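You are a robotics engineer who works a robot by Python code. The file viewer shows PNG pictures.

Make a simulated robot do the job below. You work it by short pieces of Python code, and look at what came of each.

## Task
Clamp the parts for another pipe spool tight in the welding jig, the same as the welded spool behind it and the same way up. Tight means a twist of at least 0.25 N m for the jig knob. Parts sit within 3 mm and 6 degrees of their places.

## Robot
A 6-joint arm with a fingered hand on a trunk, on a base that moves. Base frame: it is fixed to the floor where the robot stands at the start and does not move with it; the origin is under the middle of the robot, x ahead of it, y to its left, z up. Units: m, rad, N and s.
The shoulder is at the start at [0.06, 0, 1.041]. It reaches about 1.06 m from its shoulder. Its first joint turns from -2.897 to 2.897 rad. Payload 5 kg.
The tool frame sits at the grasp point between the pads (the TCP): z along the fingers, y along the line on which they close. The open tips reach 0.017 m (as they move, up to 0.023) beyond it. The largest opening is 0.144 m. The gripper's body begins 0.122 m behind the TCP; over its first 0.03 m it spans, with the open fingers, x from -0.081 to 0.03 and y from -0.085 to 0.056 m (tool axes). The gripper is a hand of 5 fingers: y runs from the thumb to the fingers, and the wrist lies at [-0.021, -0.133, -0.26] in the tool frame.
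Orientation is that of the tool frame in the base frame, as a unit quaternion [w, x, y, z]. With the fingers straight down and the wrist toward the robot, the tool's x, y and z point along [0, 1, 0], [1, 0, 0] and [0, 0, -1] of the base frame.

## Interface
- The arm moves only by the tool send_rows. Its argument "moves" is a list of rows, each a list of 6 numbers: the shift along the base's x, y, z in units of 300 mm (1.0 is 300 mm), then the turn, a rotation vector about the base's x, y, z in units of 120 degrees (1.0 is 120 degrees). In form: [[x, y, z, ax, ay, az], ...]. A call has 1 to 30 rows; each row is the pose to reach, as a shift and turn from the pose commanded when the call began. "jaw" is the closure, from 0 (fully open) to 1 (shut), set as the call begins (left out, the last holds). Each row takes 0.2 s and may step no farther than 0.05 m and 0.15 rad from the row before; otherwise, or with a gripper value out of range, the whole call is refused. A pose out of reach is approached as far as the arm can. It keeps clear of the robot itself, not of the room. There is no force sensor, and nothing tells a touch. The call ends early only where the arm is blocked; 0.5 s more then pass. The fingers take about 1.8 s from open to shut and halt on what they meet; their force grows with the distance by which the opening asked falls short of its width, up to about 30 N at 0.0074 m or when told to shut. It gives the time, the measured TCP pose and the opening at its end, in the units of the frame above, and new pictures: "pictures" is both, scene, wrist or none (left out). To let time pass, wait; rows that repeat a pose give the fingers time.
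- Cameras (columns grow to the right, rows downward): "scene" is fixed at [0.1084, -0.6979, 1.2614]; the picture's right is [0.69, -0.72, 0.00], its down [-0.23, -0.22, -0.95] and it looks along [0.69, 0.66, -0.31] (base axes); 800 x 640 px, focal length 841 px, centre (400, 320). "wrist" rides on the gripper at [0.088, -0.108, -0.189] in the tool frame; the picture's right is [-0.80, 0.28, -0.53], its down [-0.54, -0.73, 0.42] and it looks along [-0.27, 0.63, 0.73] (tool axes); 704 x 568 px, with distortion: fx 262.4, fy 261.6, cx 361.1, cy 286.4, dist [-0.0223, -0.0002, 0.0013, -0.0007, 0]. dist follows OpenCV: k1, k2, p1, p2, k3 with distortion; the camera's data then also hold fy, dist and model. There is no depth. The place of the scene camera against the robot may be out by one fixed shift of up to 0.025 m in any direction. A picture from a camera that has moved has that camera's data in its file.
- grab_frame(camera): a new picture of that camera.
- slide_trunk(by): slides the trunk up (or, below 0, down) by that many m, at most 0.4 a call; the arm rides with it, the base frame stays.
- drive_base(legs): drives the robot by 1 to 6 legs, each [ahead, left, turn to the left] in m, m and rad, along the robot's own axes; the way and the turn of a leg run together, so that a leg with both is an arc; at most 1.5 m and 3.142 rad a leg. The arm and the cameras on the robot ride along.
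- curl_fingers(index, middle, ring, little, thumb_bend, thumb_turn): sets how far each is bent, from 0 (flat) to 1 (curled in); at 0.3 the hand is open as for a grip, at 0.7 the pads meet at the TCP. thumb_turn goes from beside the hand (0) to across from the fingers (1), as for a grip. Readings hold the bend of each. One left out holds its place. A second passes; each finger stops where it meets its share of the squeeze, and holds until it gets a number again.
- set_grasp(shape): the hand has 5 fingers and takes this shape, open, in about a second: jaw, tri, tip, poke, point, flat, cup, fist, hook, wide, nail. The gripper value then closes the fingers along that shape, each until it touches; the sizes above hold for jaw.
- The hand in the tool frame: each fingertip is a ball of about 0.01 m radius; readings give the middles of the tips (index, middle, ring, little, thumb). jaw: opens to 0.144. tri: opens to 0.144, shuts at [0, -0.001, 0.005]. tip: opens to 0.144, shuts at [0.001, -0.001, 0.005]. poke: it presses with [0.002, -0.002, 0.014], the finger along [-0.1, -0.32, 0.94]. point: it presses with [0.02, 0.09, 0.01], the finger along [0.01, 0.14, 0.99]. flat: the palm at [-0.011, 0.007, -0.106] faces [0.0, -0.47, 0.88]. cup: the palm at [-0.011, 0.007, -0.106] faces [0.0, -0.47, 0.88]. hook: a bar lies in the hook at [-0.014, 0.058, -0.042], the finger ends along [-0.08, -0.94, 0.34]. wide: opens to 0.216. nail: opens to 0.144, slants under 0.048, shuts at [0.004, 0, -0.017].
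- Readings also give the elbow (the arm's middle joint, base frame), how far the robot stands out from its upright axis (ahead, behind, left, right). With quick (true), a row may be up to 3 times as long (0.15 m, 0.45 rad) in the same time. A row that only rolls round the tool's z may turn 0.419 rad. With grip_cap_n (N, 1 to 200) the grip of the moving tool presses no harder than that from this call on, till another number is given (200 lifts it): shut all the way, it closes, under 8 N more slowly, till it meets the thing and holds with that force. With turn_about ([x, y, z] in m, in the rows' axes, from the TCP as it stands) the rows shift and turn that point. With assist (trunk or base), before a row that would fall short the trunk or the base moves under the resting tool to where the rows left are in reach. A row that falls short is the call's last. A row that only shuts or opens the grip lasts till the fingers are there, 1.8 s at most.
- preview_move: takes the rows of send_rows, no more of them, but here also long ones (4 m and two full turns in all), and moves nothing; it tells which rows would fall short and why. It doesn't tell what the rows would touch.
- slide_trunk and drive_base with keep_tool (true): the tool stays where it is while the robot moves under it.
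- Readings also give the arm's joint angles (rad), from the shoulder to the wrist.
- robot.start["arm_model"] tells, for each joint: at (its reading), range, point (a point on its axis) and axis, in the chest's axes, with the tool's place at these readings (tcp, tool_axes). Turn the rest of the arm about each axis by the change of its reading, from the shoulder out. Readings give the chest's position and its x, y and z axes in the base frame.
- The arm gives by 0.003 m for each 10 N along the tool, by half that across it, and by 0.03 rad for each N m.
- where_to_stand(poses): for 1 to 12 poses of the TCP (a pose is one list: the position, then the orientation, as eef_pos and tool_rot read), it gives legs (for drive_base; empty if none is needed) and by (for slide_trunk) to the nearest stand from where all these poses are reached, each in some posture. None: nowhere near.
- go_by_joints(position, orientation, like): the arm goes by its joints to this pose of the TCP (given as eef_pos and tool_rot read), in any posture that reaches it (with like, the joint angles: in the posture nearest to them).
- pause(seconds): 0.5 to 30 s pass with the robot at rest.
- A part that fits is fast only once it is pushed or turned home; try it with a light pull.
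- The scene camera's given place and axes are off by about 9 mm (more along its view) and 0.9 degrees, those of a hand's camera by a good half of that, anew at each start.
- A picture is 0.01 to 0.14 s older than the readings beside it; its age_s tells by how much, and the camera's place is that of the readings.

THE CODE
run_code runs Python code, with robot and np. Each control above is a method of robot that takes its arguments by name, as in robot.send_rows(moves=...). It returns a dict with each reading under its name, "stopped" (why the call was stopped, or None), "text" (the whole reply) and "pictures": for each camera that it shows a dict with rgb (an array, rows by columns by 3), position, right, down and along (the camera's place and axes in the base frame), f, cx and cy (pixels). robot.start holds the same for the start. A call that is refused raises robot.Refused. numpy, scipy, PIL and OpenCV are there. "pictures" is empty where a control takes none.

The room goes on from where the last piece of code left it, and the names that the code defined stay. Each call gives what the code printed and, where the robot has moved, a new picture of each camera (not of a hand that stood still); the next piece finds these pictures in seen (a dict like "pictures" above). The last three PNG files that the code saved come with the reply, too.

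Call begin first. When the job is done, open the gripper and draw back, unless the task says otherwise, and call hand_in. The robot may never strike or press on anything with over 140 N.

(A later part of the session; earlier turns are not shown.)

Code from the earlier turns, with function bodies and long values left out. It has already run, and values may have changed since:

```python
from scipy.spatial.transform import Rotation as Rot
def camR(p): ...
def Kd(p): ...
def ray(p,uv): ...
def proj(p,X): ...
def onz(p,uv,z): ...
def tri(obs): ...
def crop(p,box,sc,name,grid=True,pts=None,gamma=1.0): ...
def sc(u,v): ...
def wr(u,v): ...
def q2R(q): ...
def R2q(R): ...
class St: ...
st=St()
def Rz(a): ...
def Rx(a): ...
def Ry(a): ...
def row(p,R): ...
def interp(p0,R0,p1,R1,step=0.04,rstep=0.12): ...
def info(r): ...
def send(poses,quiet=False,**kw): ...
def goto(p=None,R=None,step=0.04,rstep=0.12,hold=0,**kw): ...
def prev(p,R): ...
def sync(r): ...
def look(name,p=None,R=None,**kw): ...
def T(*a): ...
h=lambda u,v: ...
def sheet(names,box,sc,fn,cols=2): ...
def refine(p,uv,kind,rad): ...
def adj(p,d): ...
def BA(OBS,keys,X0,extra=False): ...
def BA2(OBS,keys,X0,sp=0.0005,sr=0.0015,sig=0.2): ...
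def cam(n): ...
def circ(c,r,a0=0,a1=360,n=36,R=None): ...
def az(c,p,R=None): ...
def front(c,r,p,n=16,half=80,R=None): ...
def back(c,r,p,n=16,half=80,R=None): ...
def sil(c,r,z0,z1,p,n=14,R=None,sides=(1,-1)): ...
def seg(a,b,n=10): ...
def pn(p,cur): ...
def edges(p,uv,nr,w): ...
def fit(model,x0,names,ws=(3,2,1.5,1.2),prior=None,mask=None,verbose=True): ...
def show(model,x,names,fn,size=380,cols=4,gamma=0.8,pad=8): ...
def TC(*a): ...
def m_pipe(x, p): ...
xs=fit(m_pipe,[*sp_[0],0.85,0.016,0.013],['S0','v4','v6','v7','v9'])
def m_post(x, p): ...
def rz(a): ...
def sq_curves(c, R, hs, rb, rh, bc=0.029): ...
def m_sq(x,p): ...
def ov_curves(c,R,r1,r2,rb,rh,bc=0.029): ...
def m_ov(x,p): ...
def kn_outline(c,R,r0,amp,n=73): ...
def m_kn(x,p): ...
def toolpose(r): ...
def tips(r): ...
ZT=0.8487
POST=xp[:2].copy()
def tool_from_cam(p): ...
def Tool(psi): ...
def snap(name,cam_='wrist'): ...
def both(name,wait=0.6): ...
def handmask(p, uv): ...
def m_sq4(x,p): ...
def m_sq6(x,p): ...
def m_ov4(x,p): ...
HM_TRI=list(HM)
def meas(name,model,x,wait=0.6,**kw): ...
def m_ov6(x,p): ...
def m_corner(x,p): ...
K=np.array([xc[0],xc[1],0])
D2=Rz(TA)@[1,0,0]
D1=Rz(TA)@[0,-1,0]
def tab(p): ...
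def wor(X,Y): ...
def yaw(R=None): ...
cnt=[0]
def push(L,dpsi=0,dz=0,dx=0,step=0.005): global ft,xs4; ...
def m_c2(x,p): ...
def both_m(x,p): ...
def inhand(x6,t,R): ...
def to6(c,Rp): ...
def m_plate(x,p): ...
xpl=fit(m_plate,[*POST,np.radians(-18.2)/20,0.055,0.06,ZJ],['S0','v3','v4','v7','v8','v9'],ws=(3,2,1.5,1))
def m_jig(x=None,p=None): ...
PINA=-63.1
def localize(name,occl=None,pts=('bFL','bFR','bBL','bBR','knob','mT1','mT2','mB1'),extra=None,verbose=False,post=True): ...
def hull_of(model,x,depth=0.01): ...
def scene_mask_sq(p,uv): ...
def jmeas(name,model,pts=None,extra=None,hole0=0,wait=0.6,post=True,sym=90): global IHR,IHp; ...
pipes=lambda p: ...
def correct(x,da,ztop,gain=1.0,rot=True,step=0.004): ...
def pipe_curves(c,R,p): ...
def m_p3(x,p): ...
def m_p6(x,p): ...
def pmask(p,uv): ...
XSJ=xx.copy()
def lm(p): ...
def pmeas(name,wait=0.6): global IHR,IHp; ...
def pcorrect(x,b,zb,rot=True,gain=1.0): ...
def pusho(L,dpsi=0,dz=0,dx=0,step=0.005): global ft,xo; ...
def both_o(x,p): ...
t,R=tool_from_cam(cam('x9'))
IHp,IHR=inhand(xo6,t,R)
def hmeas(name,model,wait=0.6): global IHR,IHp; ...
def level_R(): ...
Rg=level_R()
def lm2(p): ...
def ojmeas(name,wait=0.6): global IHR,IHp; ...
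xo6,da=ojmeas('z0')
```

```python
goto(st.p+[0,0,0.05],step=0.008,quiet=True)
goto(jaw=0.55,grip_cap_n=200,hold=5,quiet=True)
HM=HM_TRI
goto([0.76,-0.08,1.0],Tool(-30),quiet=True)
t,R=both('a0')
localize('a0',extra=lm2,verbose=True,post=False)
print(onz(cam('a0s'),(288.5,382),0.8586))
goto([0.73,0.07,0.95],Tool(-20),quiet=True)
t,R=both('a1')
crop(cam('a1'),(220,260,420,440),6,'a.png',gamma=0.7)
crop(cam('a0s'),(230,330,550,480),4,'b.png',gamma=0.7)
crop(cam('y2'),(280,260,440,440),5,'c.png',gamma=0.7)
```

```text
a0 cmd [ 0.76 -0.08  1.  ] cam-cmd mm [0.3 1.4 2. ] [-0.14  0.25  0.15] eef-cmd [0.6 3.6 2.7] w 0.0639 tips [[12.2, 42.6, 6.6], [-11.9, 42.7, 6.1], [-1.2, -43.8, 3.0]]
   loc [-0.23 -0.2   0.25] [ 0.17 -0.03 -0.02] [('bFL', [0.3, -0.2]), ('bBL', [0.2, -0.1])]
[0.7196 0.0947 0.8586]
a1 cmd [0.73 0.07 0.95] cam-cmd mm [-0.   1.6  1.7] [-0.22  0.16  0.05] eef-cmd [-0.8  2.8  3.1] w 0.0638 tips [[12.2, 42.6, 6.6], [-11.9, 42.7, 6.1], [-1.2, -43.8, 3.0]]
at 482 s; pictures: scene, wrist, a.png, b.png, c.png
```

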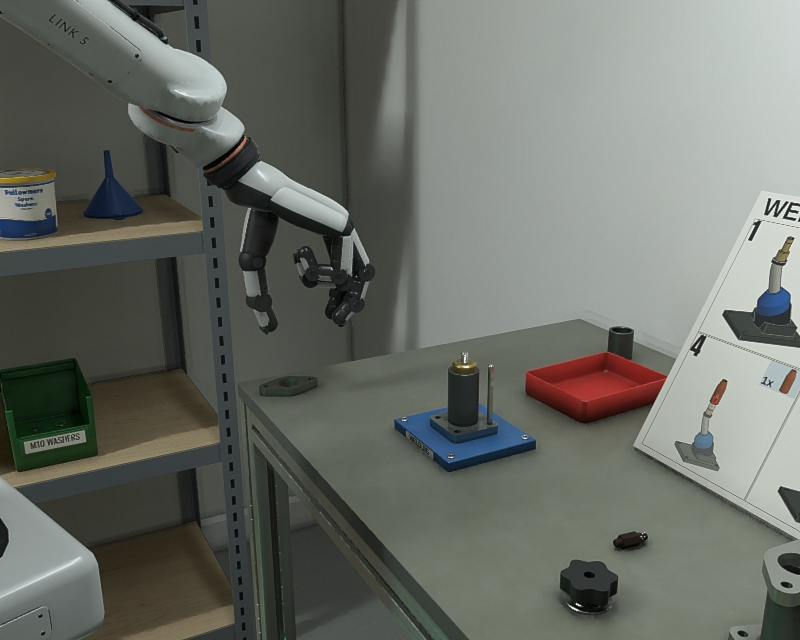

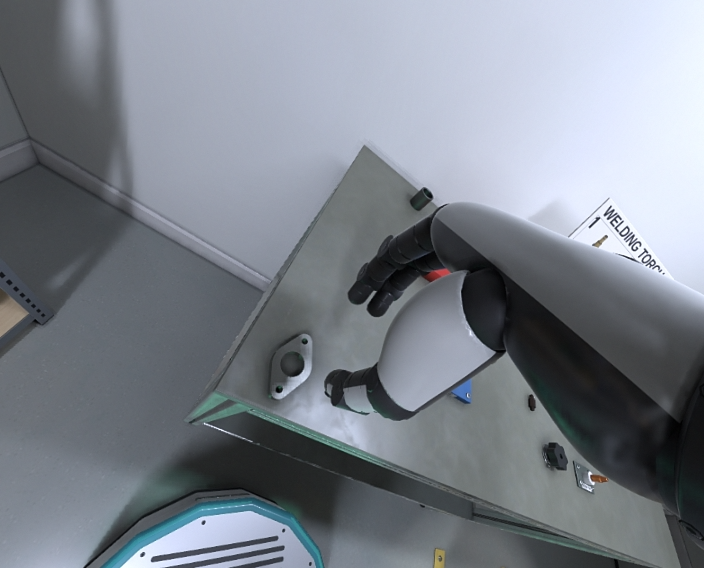

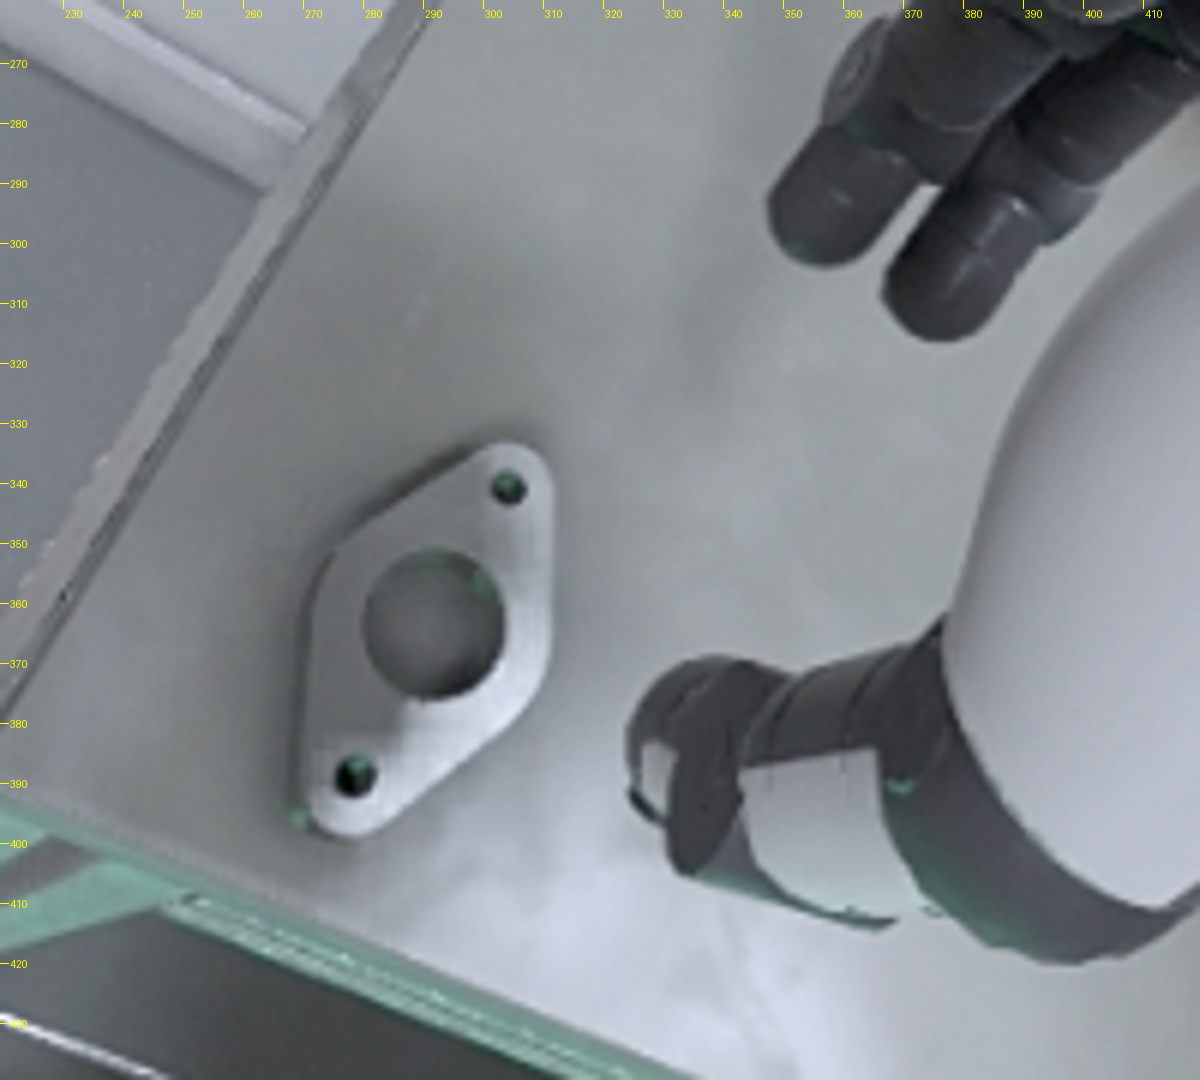

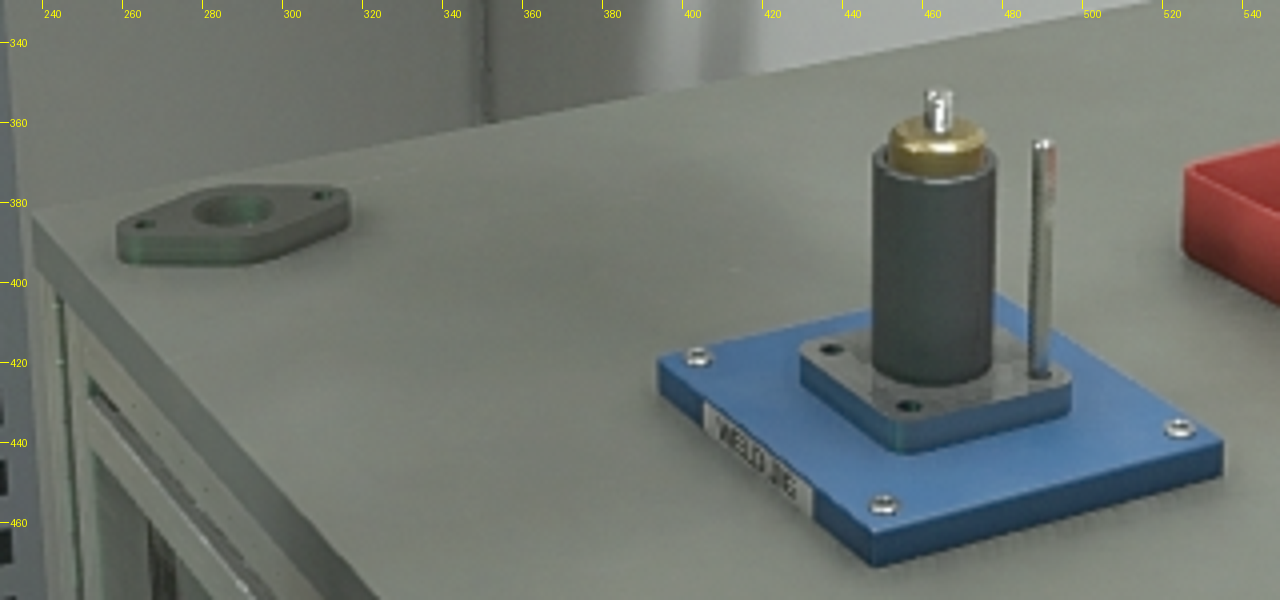

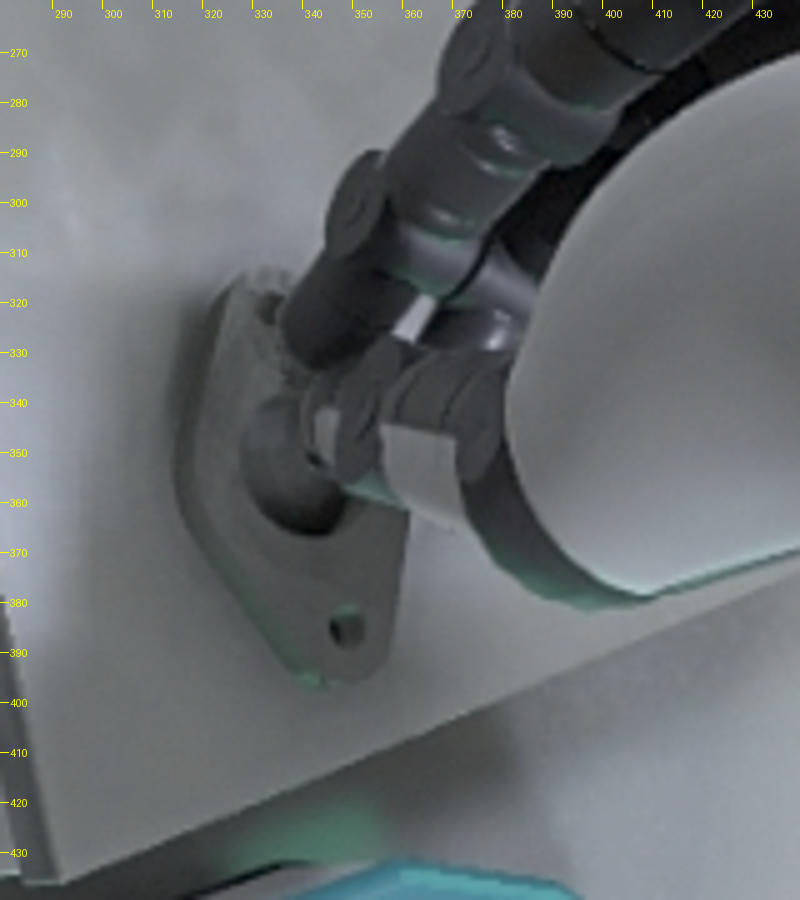

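```python
c_=onz(cam('a1'),(291.7,363.5),0.8586); h1=onz(cam('a1'),(304.2,340.8),0.8586); h2=onz(cam('a1'),(278.7,388.7),0.8586)
xo=fit(m_ov4,[*c_,np.arctan2(*(h1-h2)[1::-1])/20],['a1'],mask=handmask); print(tab(xo),np.degrees(xo[3]*20))
robot.set_grasp(shape='tip')
psi=np.degrees(xo[3]*20)+90
prev(np.r_[xo[:2],0.87],Tool(psi))
goto(np.r_[xo[:2]-[0.0005,0.0015],0.93],Tool(psi),jaw=0.6,quiet=True)
goto(np.r_[st.p[:2],0.882],step=0.012,quiet=True)
HM=[(322,380),(335,362),(375,360),(380,345),(388,325),(362,314),(355,300),(375,262),(440,200),(704,300),(704,568),(400,430),(325,412)]
xo,ft=meas('b0',m_ov4,xo); print(tab(xo),st.last['joint angles'])
show(m_ov4,xo,['b0','b0s'],'a.png',size=700,pad=30)
```

```text
fit [ 0.7198  0.0953  0.8573 -0.0191] med|r| 0.08 n 129
[50.5928 55.4045] -21.85279543859251
every row is in reach
fingertips at the last pose, as now bent (base frame): [[0.749, 0.171, 0.867], [0.731, 0.088, 0.938], [0.75, 0.075, 0.951], [0.763, 0.068, 0.96], [0.69, 0.02, 0.869]]
b0 cmd [0.7193 0.0938 0.882 ] cam-cmd mm [1.  2.9 1.5] [-0.03 -0.2   0.06] eef-cmd [0.2 3.7 2. ] w 0.0561 tips [[-0.2, 38.5, 6.0], [-11.7, -6.2, -67.2], [0.3, -40.0, 4.6]]
   part [0.7214 0.096  0.8588] ang [-22.] in tool mm [-1.2 -0.3 24.7]
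[51.9079 54.2203] [0.126, 0.187, 0.0, 2.089, 0.578, 1.031, -2.161]
at 488 s; pictures: scene, wrist, a.png
```

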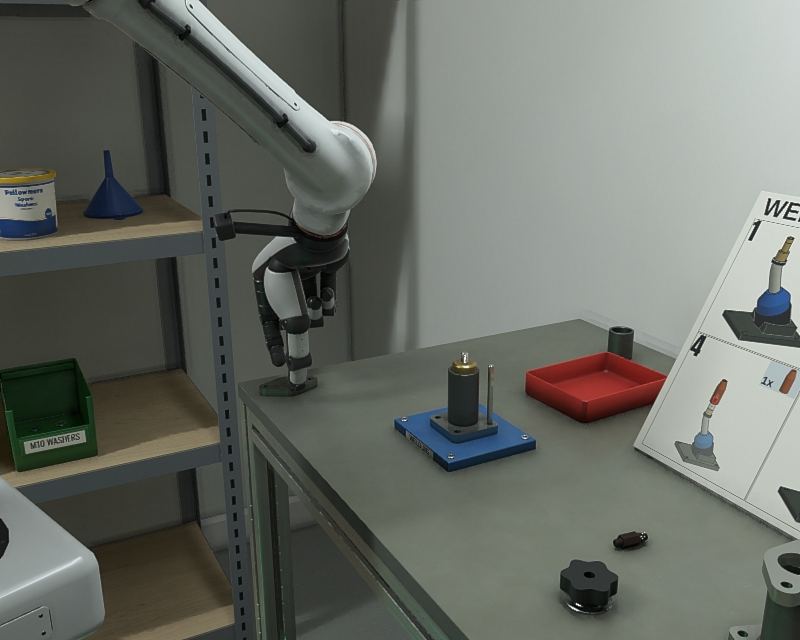

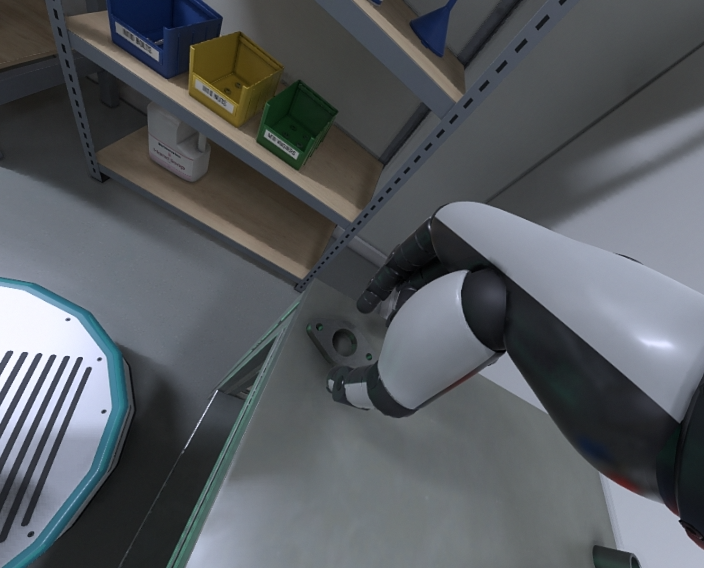

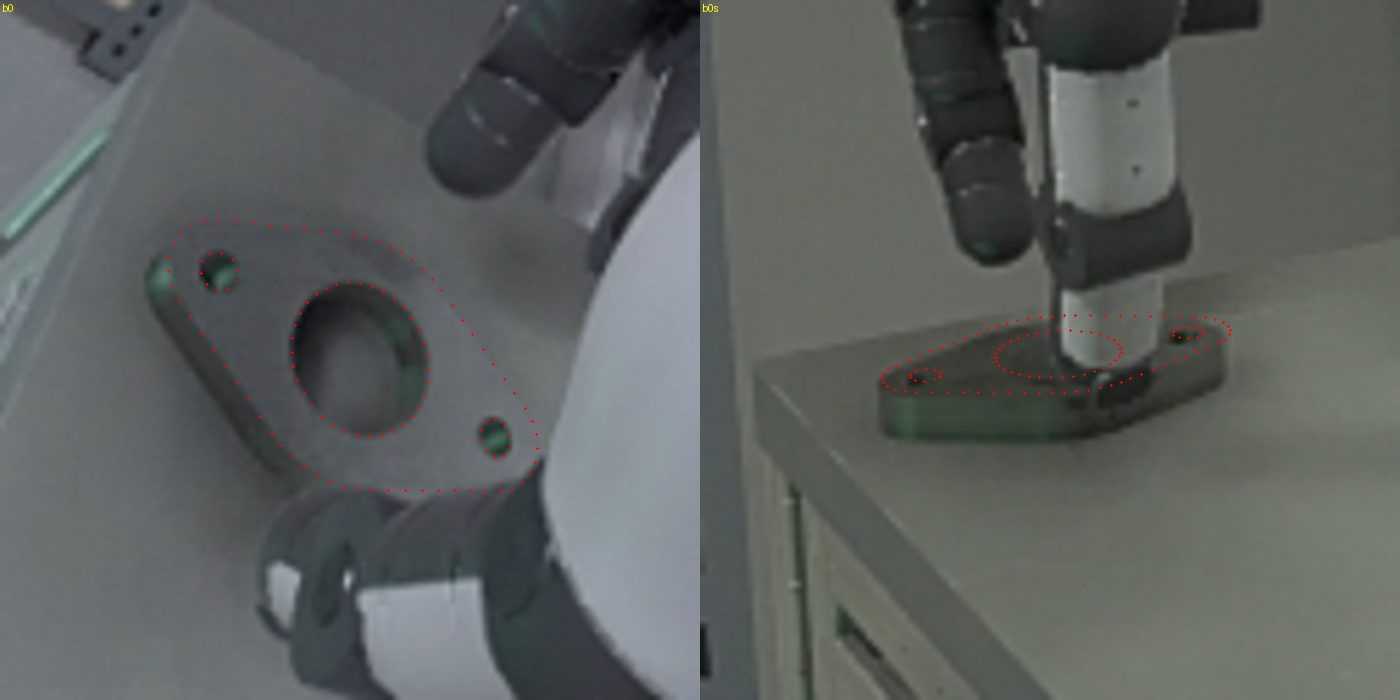

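```python
goto(st.p+st.R@[ft[0],ft[1]+0.0005,ft[2]-0.0075],step=0.004,quiet=True)
xo,ft=meas('b1',m_ov4,xo)
goto(jaw=1.0,grip_cap_n=4,hold=8,quiet=True)
HM=[(328,372),(337,354),(378,354),(380,345),(388,325),(362,320),(353,305),(375,262),(440,200),(704,300),(704,568),(400,430),(330,400)]
xo,ft=meas('b2',m_ov4,xo)
def drag(dX,dY,dpsi=0,step=0.003):
    global xo,ft
    w0=st.last['width']
    goto(st.p+(D2*dX+D1*dY)/1000,Tool(yaw()+dpsi),step=step,rstep=0.05,quiet=True)
    cnt[0]+=1; name='pp%d'%cnt[0]
    t,R=both(name)
    x0=np.r_[(t+R@ft)[:2],0.8587,xo[3]+np.radians(dpsi)/20]
    xo=fit(m_ov4,x0,[name],mask=handmask,verbose=False,ws=(5,4,3,2,1.5,1)); ft=R.T@(xo[:3]-t)
    print('   oval tab',tab(xo).round(1),'z',xo[2].round(4),'normal',(np.degrees(xo[3]*20)+90).round(1),'yaw',yaw().round(1),'in tool',(ft*1000).round(1))
    assert st.last['width']>0.033,'grip lost'
    return name
n=drag(0,0,-15)
show(m_ov4,xo,[n,n+'s'],'a.png',size=700,pad=30)
```

```text
b1 cmd [0.7205 0.0936 0.8648] cam-cmd mm [1.  1.7 2.5] [-0.01 -0.17 -0.02] eef-cmd [1.8 2.7 3.5] w 0.0561 tips [[0.4, 38.8, 5.8], [-11.7, -6.2, -67.2], [0.3, -39.7, 3.9]]
   part [0.7208 0.0951 0.8592] ang [-22.2] in tool mm [ 0.6 -0.5  8.2]
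b2 cmd [0.7205 0.0936 0.8648] cam-cmd mm [1.7 1.6 2.6] [ 0.09 -0.25 -0.11] eef-cmd [2.4 2.9 3.7] w 0.0381 tips [[0.3, 30.1, 6.0], [-12.1, -5.4, -77.1], [-0.4, -29.9, 3.9]]
   part [0.7211 0.095  0.8587] ang [-22.1] in tool mm [ 1.  -0.6  8.8]
pp18 cmd [0.7205 0.0936 0.8648] cam-cmd mm [1.5 2.  3. ] [ 0.04 -0.01  0.36] eef-cmd [1.9 2.5 3.6] w 0.0386 tips [[0.0, 28.8, 5.9], [-12.1, -5.4, -77.1], [0.6, -30.8, 3.4]]
   oval tab [51.1 54.9] z 0.8591 normal 53.8 yaw 53.1 in tool [ 1.3 -1.   8.7]
at 495 s; pictures: scene, wrist, a.png
```

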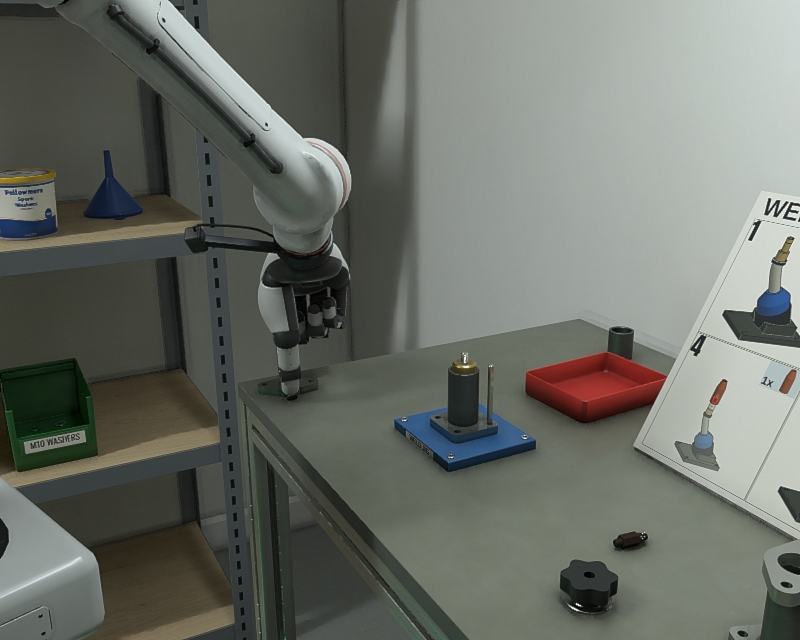

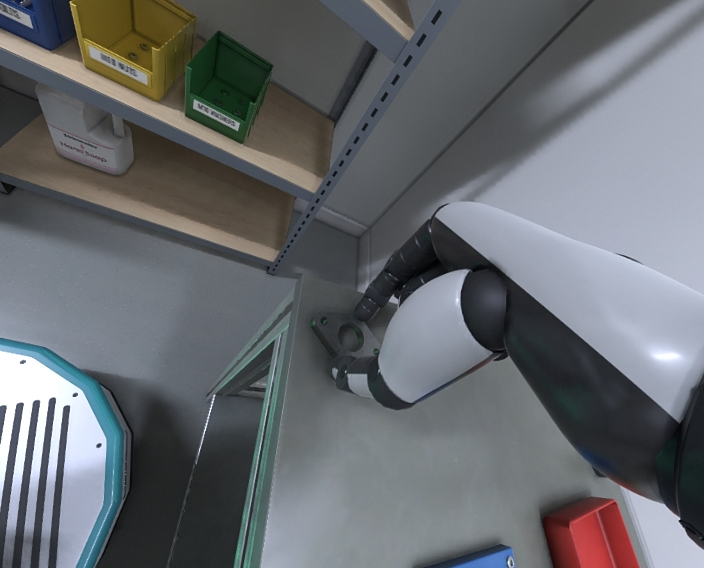

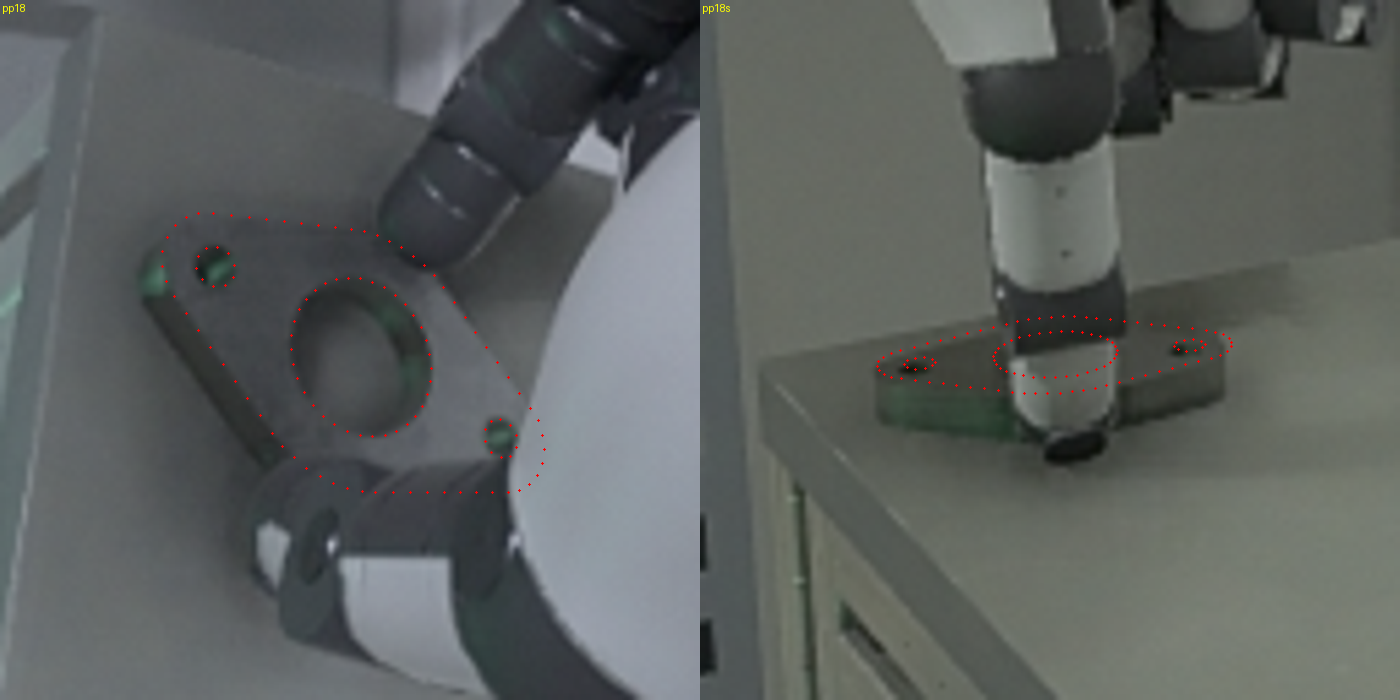

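```python
n=drag(0,0,-27)
n=drag(-11,-15)
n=drag(-12,-12)
show(both_o,xo,[n,n+'s'],'a.png',size=700,pad=20)
```

```text
pp19 cmd [0.7205 0.0936 0.8648] cam-cmd mm [1.6 2.3 2.1] [-0.13 -0.2  -0.03] eef-cmd [1.5 3.1 3.7] w 0.0386 tips [[0.0, 28.8, 5.9], [-12.1, -5.4, -77.1], [1.3, -30.1, 3.7]]
   oval tab [50.9 53.1] z 0.8578 normal 26.4 yaw 26.1 in tool [ 2.  -0.5  9.2]
pp20 cmd [0.7146 0.1113 0.8648] cam-cmd mm [0.5 0.3 2.1] [-0.25 -0.29  0.09] eef-cmd [1.3 2.9 2.3] w 0.0385 tips [[0.0, 28.8, 5.9], [-12.1, -5.4, -77.1], [0.1, -30.5, 4.2]]
   oval tab [39.6 40.8] z 0.8584 normal 27.1 yaw 26.1 in tool [ 1.5 -0.8  8.5]
pp21 cmd [0.7069 0.1264 0.8648] cam-cmd mm [2.  1.3 3.2] [-0.2  -0.13 -0.04] eef-cmd [0.1 0.8 4.5] w 0.0383 tips [[0.0, 28.8, 5.9], [-12.1, -5.4, -77.1], [0.1, -30.5, 4.2]]
   oval tab [29.1 27.1] z 0.8584 normal 27.0 yaw 26.1 in tool [ 1.5 -0.3  9.6]
at 502 s; pictures: scene, wrist, a.png
```

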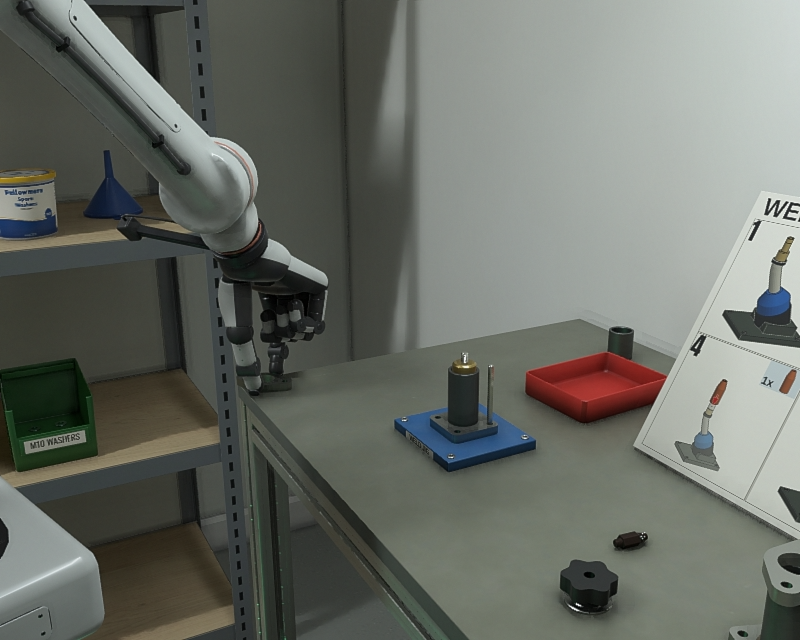

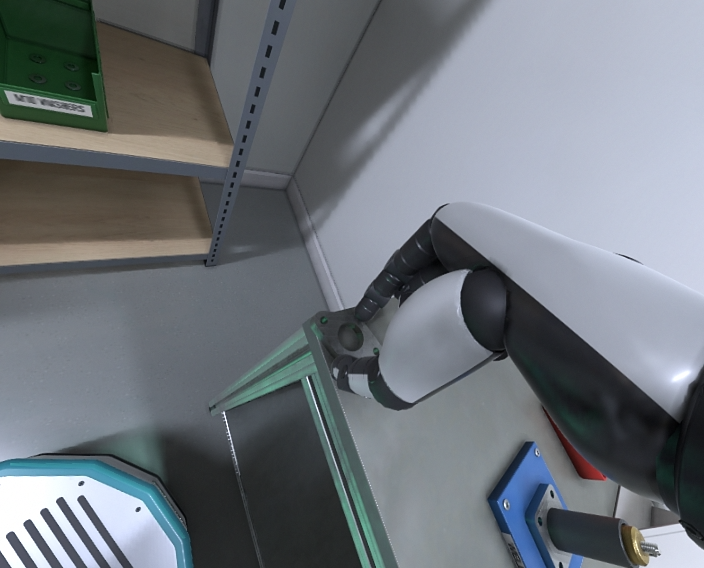

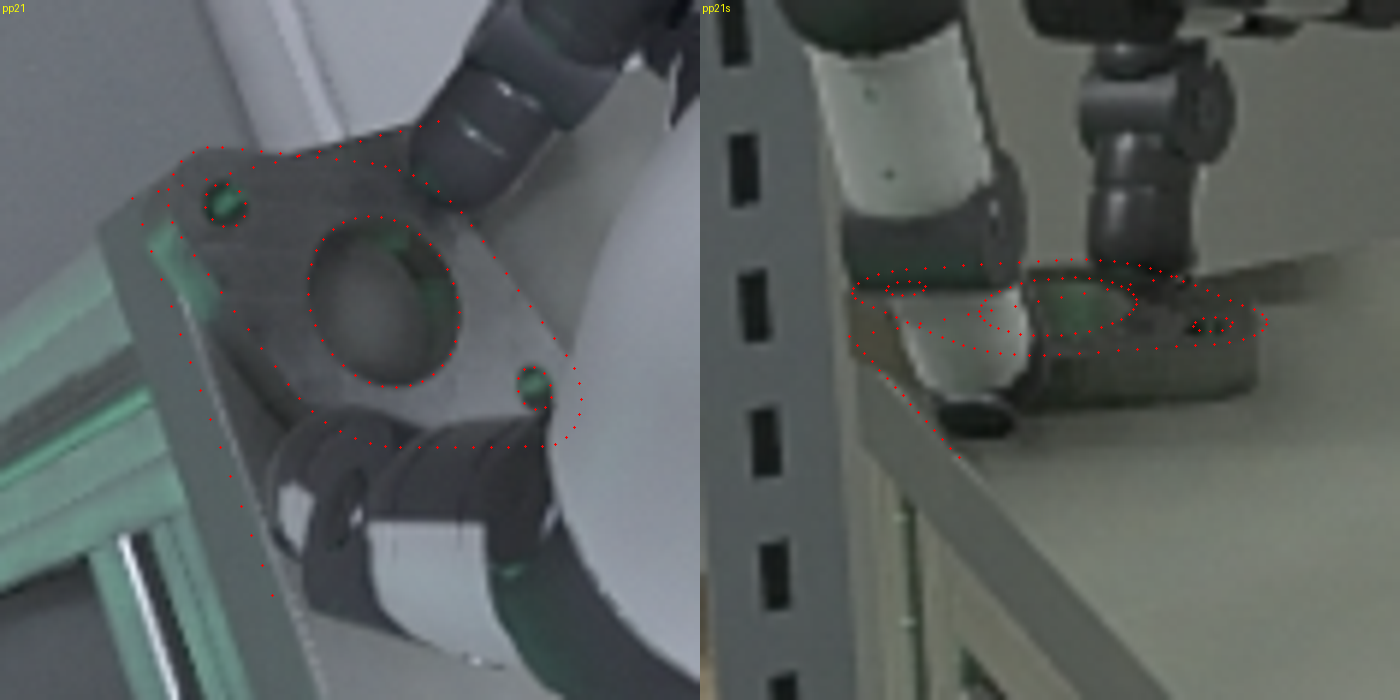

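```python
def tedges(p):
    Z=np.array([0,0,ZT])
    return [seg(K+Z+D2*0.004,K+Z+D2*0.08,20),seg(K+Z+D1*0.004,K+Z+D1*0.25,40)]
def cmeas(name):
    global xo,ft
    localize(name,hull_of(m_ov4,xo),extra=lambda p:tedges(p)+m_sq4(XSJ,p)[1:],verbose=True,post=False,pts=('bFL','bBL','bFR'))
    xo=fit(m_ov4,xo,[name],mask=handmask,verbose=False,ws=(3,2,1.5,1)); t,R=tool_from_cam(cam(name)); ft=R.T@(xo[:3]-t)
    print('   localized: oval tab',tab(xo).round(1),xo[2].round(4))
cmeas(n)
T_=tab(xo)
n=drag(18-T_[0],18-T_[1],step=0.002); cmeas(n)
T_=tab(xo)
n=drag(14.3-T_[0],14.0-T_[1],step=0.0015); cmeas(n)
show(both_o,xo,[n,n+'s'],'a.png',size=700,pad=20)
```

```text
loc [-1.4   1.17 -0.09] [ 0.01 -0.04 -0.16] [('bFL', [0.3, 0.0])]
   localized: oval tab [27.8 27.7] 0.8572
pp22 cmd [0.7006 0.1386 0.8648] cam-cmd mm [0.2 0.1 2.8] [-0.19 -0.18 -0.02] eef-cmd [0.8 2.  3.7] w 0.0387 tips [[0.0, 28.8, 5.9], [-12.1, -5.4, -77.1], [0.1, -30.5, 4.2]]
   oval tab [18.2 18.7] z 0.8579 normal 26.3 yaw 26.1 in tool [1.6 0.2 9.8]
   loc [-0.38 -0.38  0.47] [ 0.05 -0.06 -0.05] [('bFL', [0.2, 0.1])]
   localized: oval tab [18.2 17.9] 0.8574
pp23 cmd [0.698  0.1435 0.8648] cam-cmd mm [0.2 1.7 2.3] [-0.18 -0.14  0.12] eef-cmd [0.6 1.1 2.9] w 0.0387 tips [[0.0, 28.8, 5.9], [-12.1, -5.4, -77.1], [0.1, -30.5, 4.2]]
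   oval tab [13.6 13.4] z 0.8576 normal 26.4 yaw 26.1 in tool [1.7 0.  9.5]
   loc [-0.16  0.23 -0.23] [ 0.   -0.02 -0.02] [('bFL', [0.2, 0.0])]
   localized: oval tab [13.3 13.6] 0.8576
at 506 s; pictures: scene, wrist, a.png
```

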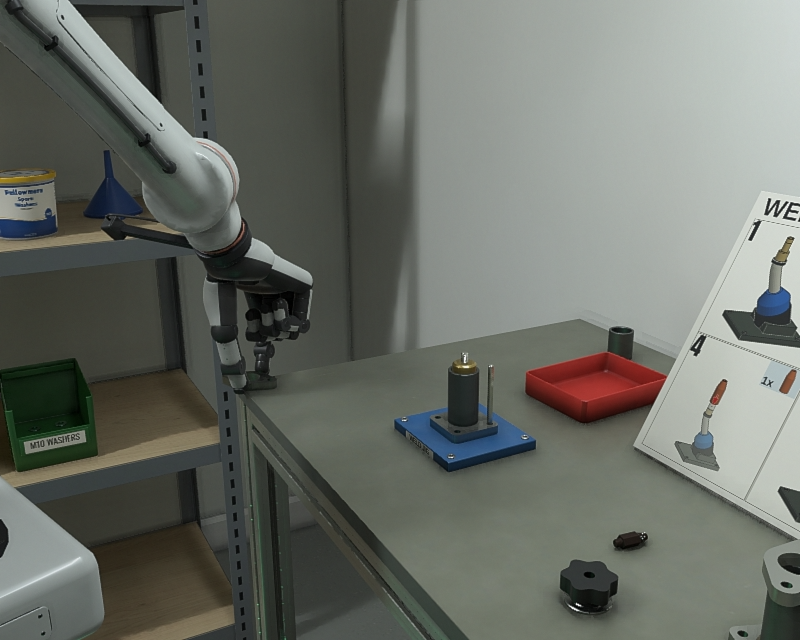

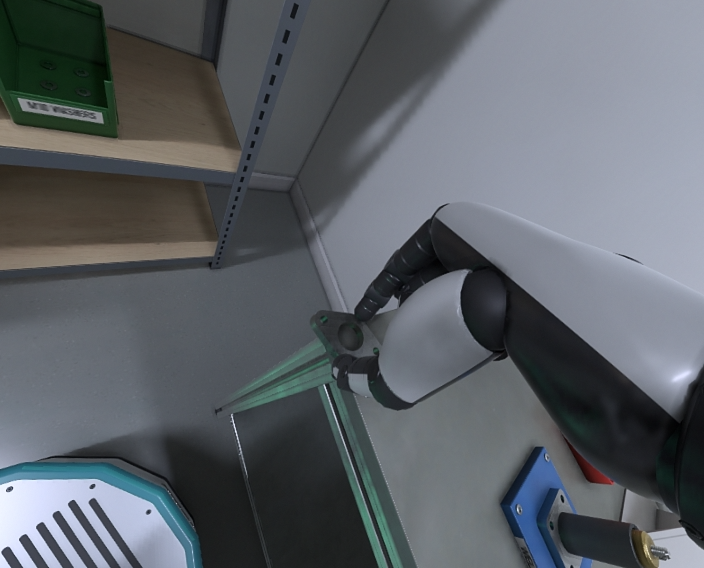

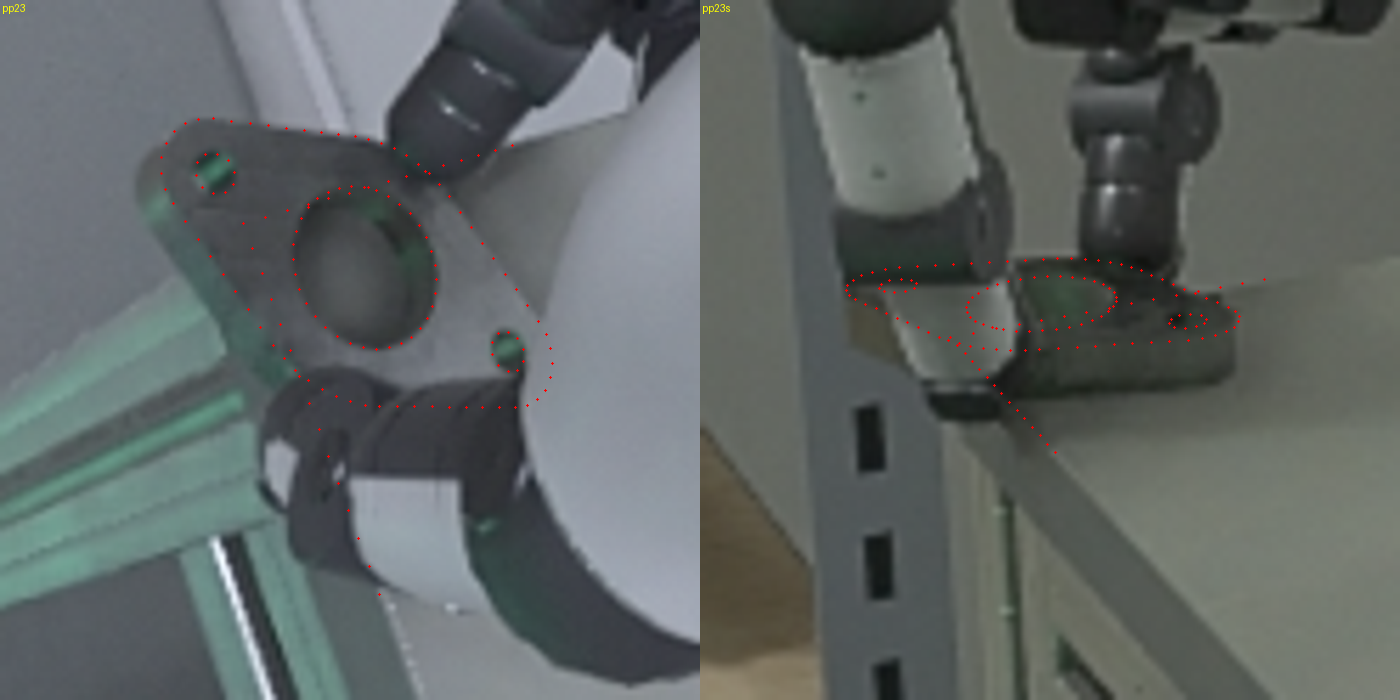

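```python
goto(jaw=0.66,hold=5,quiet=True,grip_cap_n=200)
HM=[(324,376),(335,358),(378,358),(380,345),(388,325),(362,316),(353,303),(375,262),(440,200),(704,300),(704,568),(400,430),(327,405)]
xo,ft=meas('c1',m_ov4,xo)
goto(st.p+st.R@[ft[0]-0.0002,ft[1]+0.0003,ft[2]-0.002],step=0.002,quiet=True)
xo,ft=meas('c2',m_ov4,xo); cmeas('c2')
t,R=tool_from_cam(cam('c2')); tp=t+np.array(st.last['fingertips'])[[0,4]]@R.T
print('tips tab',[tab(q).round(1) for q in tp],tp[:,2]-ZT)
show(both_o,xo,['c2','c2s'],'a.png',size=700,pad=20)
```

```text
c1 cmd [0.698  0.1435 0.8648] cam-cmd mm [1.3 2.2 2.4] [-0.25 -0.25  0.05] eef-cmd [0.7 2.5 2.6] w 0.0496 tips [[-0.1, 35.6, 5.7], [-13.3, -6.4, -68.2], [-0.5, -35.3, 4.0]]
   part [0.6983 0.1468 0.8586] ang [-63.3] in tool mm [ 1.5 -0.4  8.6]
c2 cmd [0.6974 0.1446 0.8582] cam-cmd mm [1.4 2.  1.8] [-0.19 -0.16  0.09] eef-cmd [1.4 2.1 2.1] w 0.0496 tips [[-0.1, 35.6, 5.7], [-13.3, -6.4, -68.2], [-0.5, -35.3, 4.0]]
   part [0.6974 0.1464 0.8586] ang [-63.3] in tool mm [ 0.4 -1.3  1.4]
   loc [-0.64  0.48  0.13] [ 0.01 -0.07 -0.01] [('bFL', [0.3, 0.3])]
   localized: oval tab [13.  13.8] 0.8578
tips tab [array([ 39.7, -11.6]), array([-10.8,  38.1])] [0.0048 0.0065]
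at 511 s; pictures: scene, wrist, a.png
```

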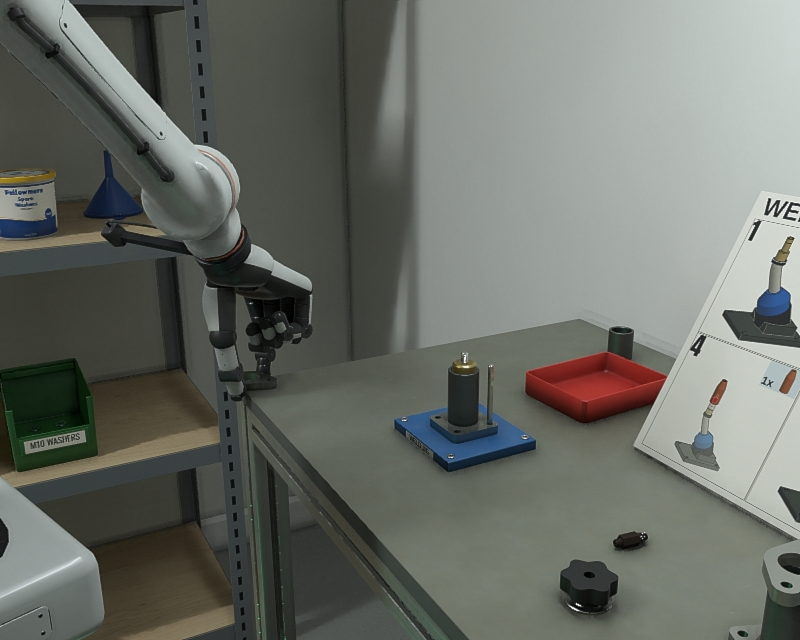

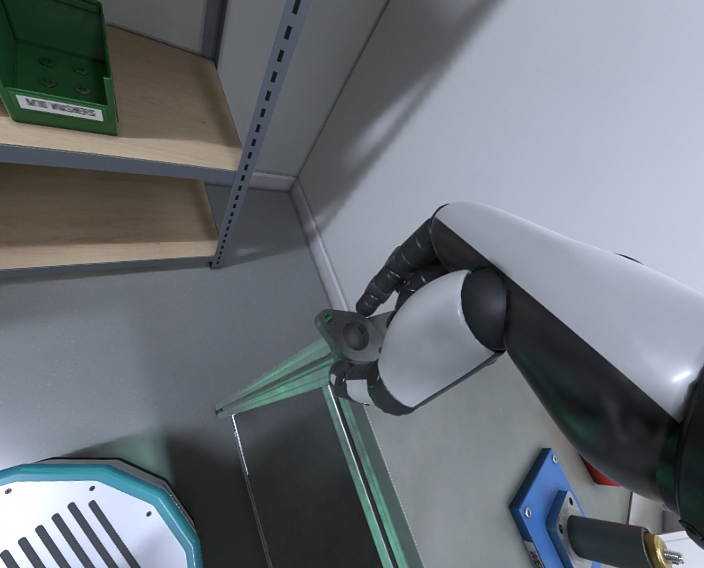

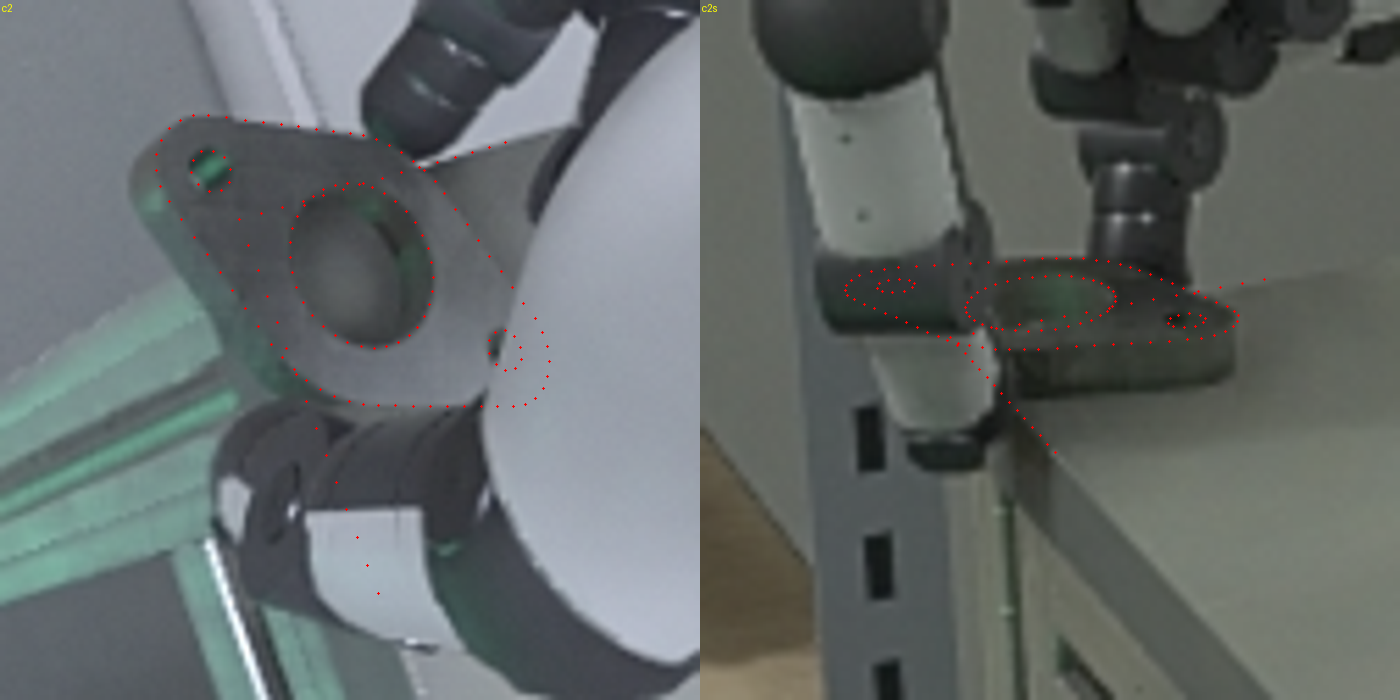

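```python
goto(jaw=1.0,grip_cap_n=6,hold=6,quiet=True)
goto(jaw=1.0,grip_cap_n=16,hold=4,quiet=True)
HM=[(328,372),(337,354),(378,354),(380,345),(386,325),(372,320),(356,312),(353,303),(375,262),(440,200),(704,300),(704,568),(400,430),(330,400)]
xo,ft=meas('c3',m_ov4,xo)
t,R=tool_from_cam(cam('c3')); IHp,IHR=inhand(np.r_[xo,0,0],t,R)
def hmeas(name,model,wait=0.6,wmin=0.033):
    global IHp,IHR
    t,R=both(name,wait)
    assert st.last['width']>wmin,'grip lost'
    x=fit(model,to6(t+R@IHp,R@IHR),[name],mask=handmask,verbose=False)
    old=IHp; IHp,IHR=inhand(x,t,R)
    nz=-IHR[:,2]; ax=IHR[:,0]
    print('   in hand',(IHp*1000).round(1),'tilt along x %.1f along y %.1f yaw %.1f'%(np.degrees(np.arcsin(nz[0])),np.degrees(np.arcsin(nz[1])),np.degrees(np.arctan(ax[1]/ax[0]))))
    assert np.linalg.norm(old-IHp)<0.003,'moved in hand'
    return x
assert st.last['width']>0.035
goto(st.p+[0,0,0.005],step=0.0015,quiet=True)
xo6=hmeas('c4',m_ov6)
xo6=hmeas('c5',m_ov6,4)
show(m_ov6,xo6,['c5','c5s'],'a.png',size=700,pad=20)
```

```text
c3 cmd [0.6974 0.1446 0.8582] cam-cmd mm [1.6 2.3 1.9] [-0.18 -0.19  0.11] eef-cmd [2.8 2.9 1.2] w 0.0403 tips [[0.2, 30.1, 5.6], [-11.9, -3.7, -84.8], [-0.1, -29.8, 4.4]]
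   part [0.6987 0.1479 0.8589] ang [-63.] in tool mm [1.1 0.2 1.1]
c4 cmd [0.6974 0.1446 0.8632] cam-cmd mm [1.2 1.5 1.6] [-0.06 -0.17  0.05] eef-cmd [0.  1.  0.8] w 0.0406 tips [[1.1, 29.2, 6.5], [-11.9, -3.7, -84.8], [0.6, -30.8, 4.2]]
   in hand [ 1.  -0.1  2.4] tilt along x -1.3 along y -0.7 yaw 0.6
c5 cmd [0.6974 0.1446 0.8632] cam-cmd mm [1.3 1.6 1.6] [-0.07 -0.17  0.07] eef-cmd [0.  1.1 0.8] w 0.0387 tips [[-0.7, 29.2, 6.3], [-11.9, -2.9, -82.9], [0.0, -31.5, 4.6]]
   in hand [ 1.6 -0.1  3. ] tilt along x -2.0 along y -0.2 yaw 0.7
at 520 s; pictures: scene, wrist, a.png
```

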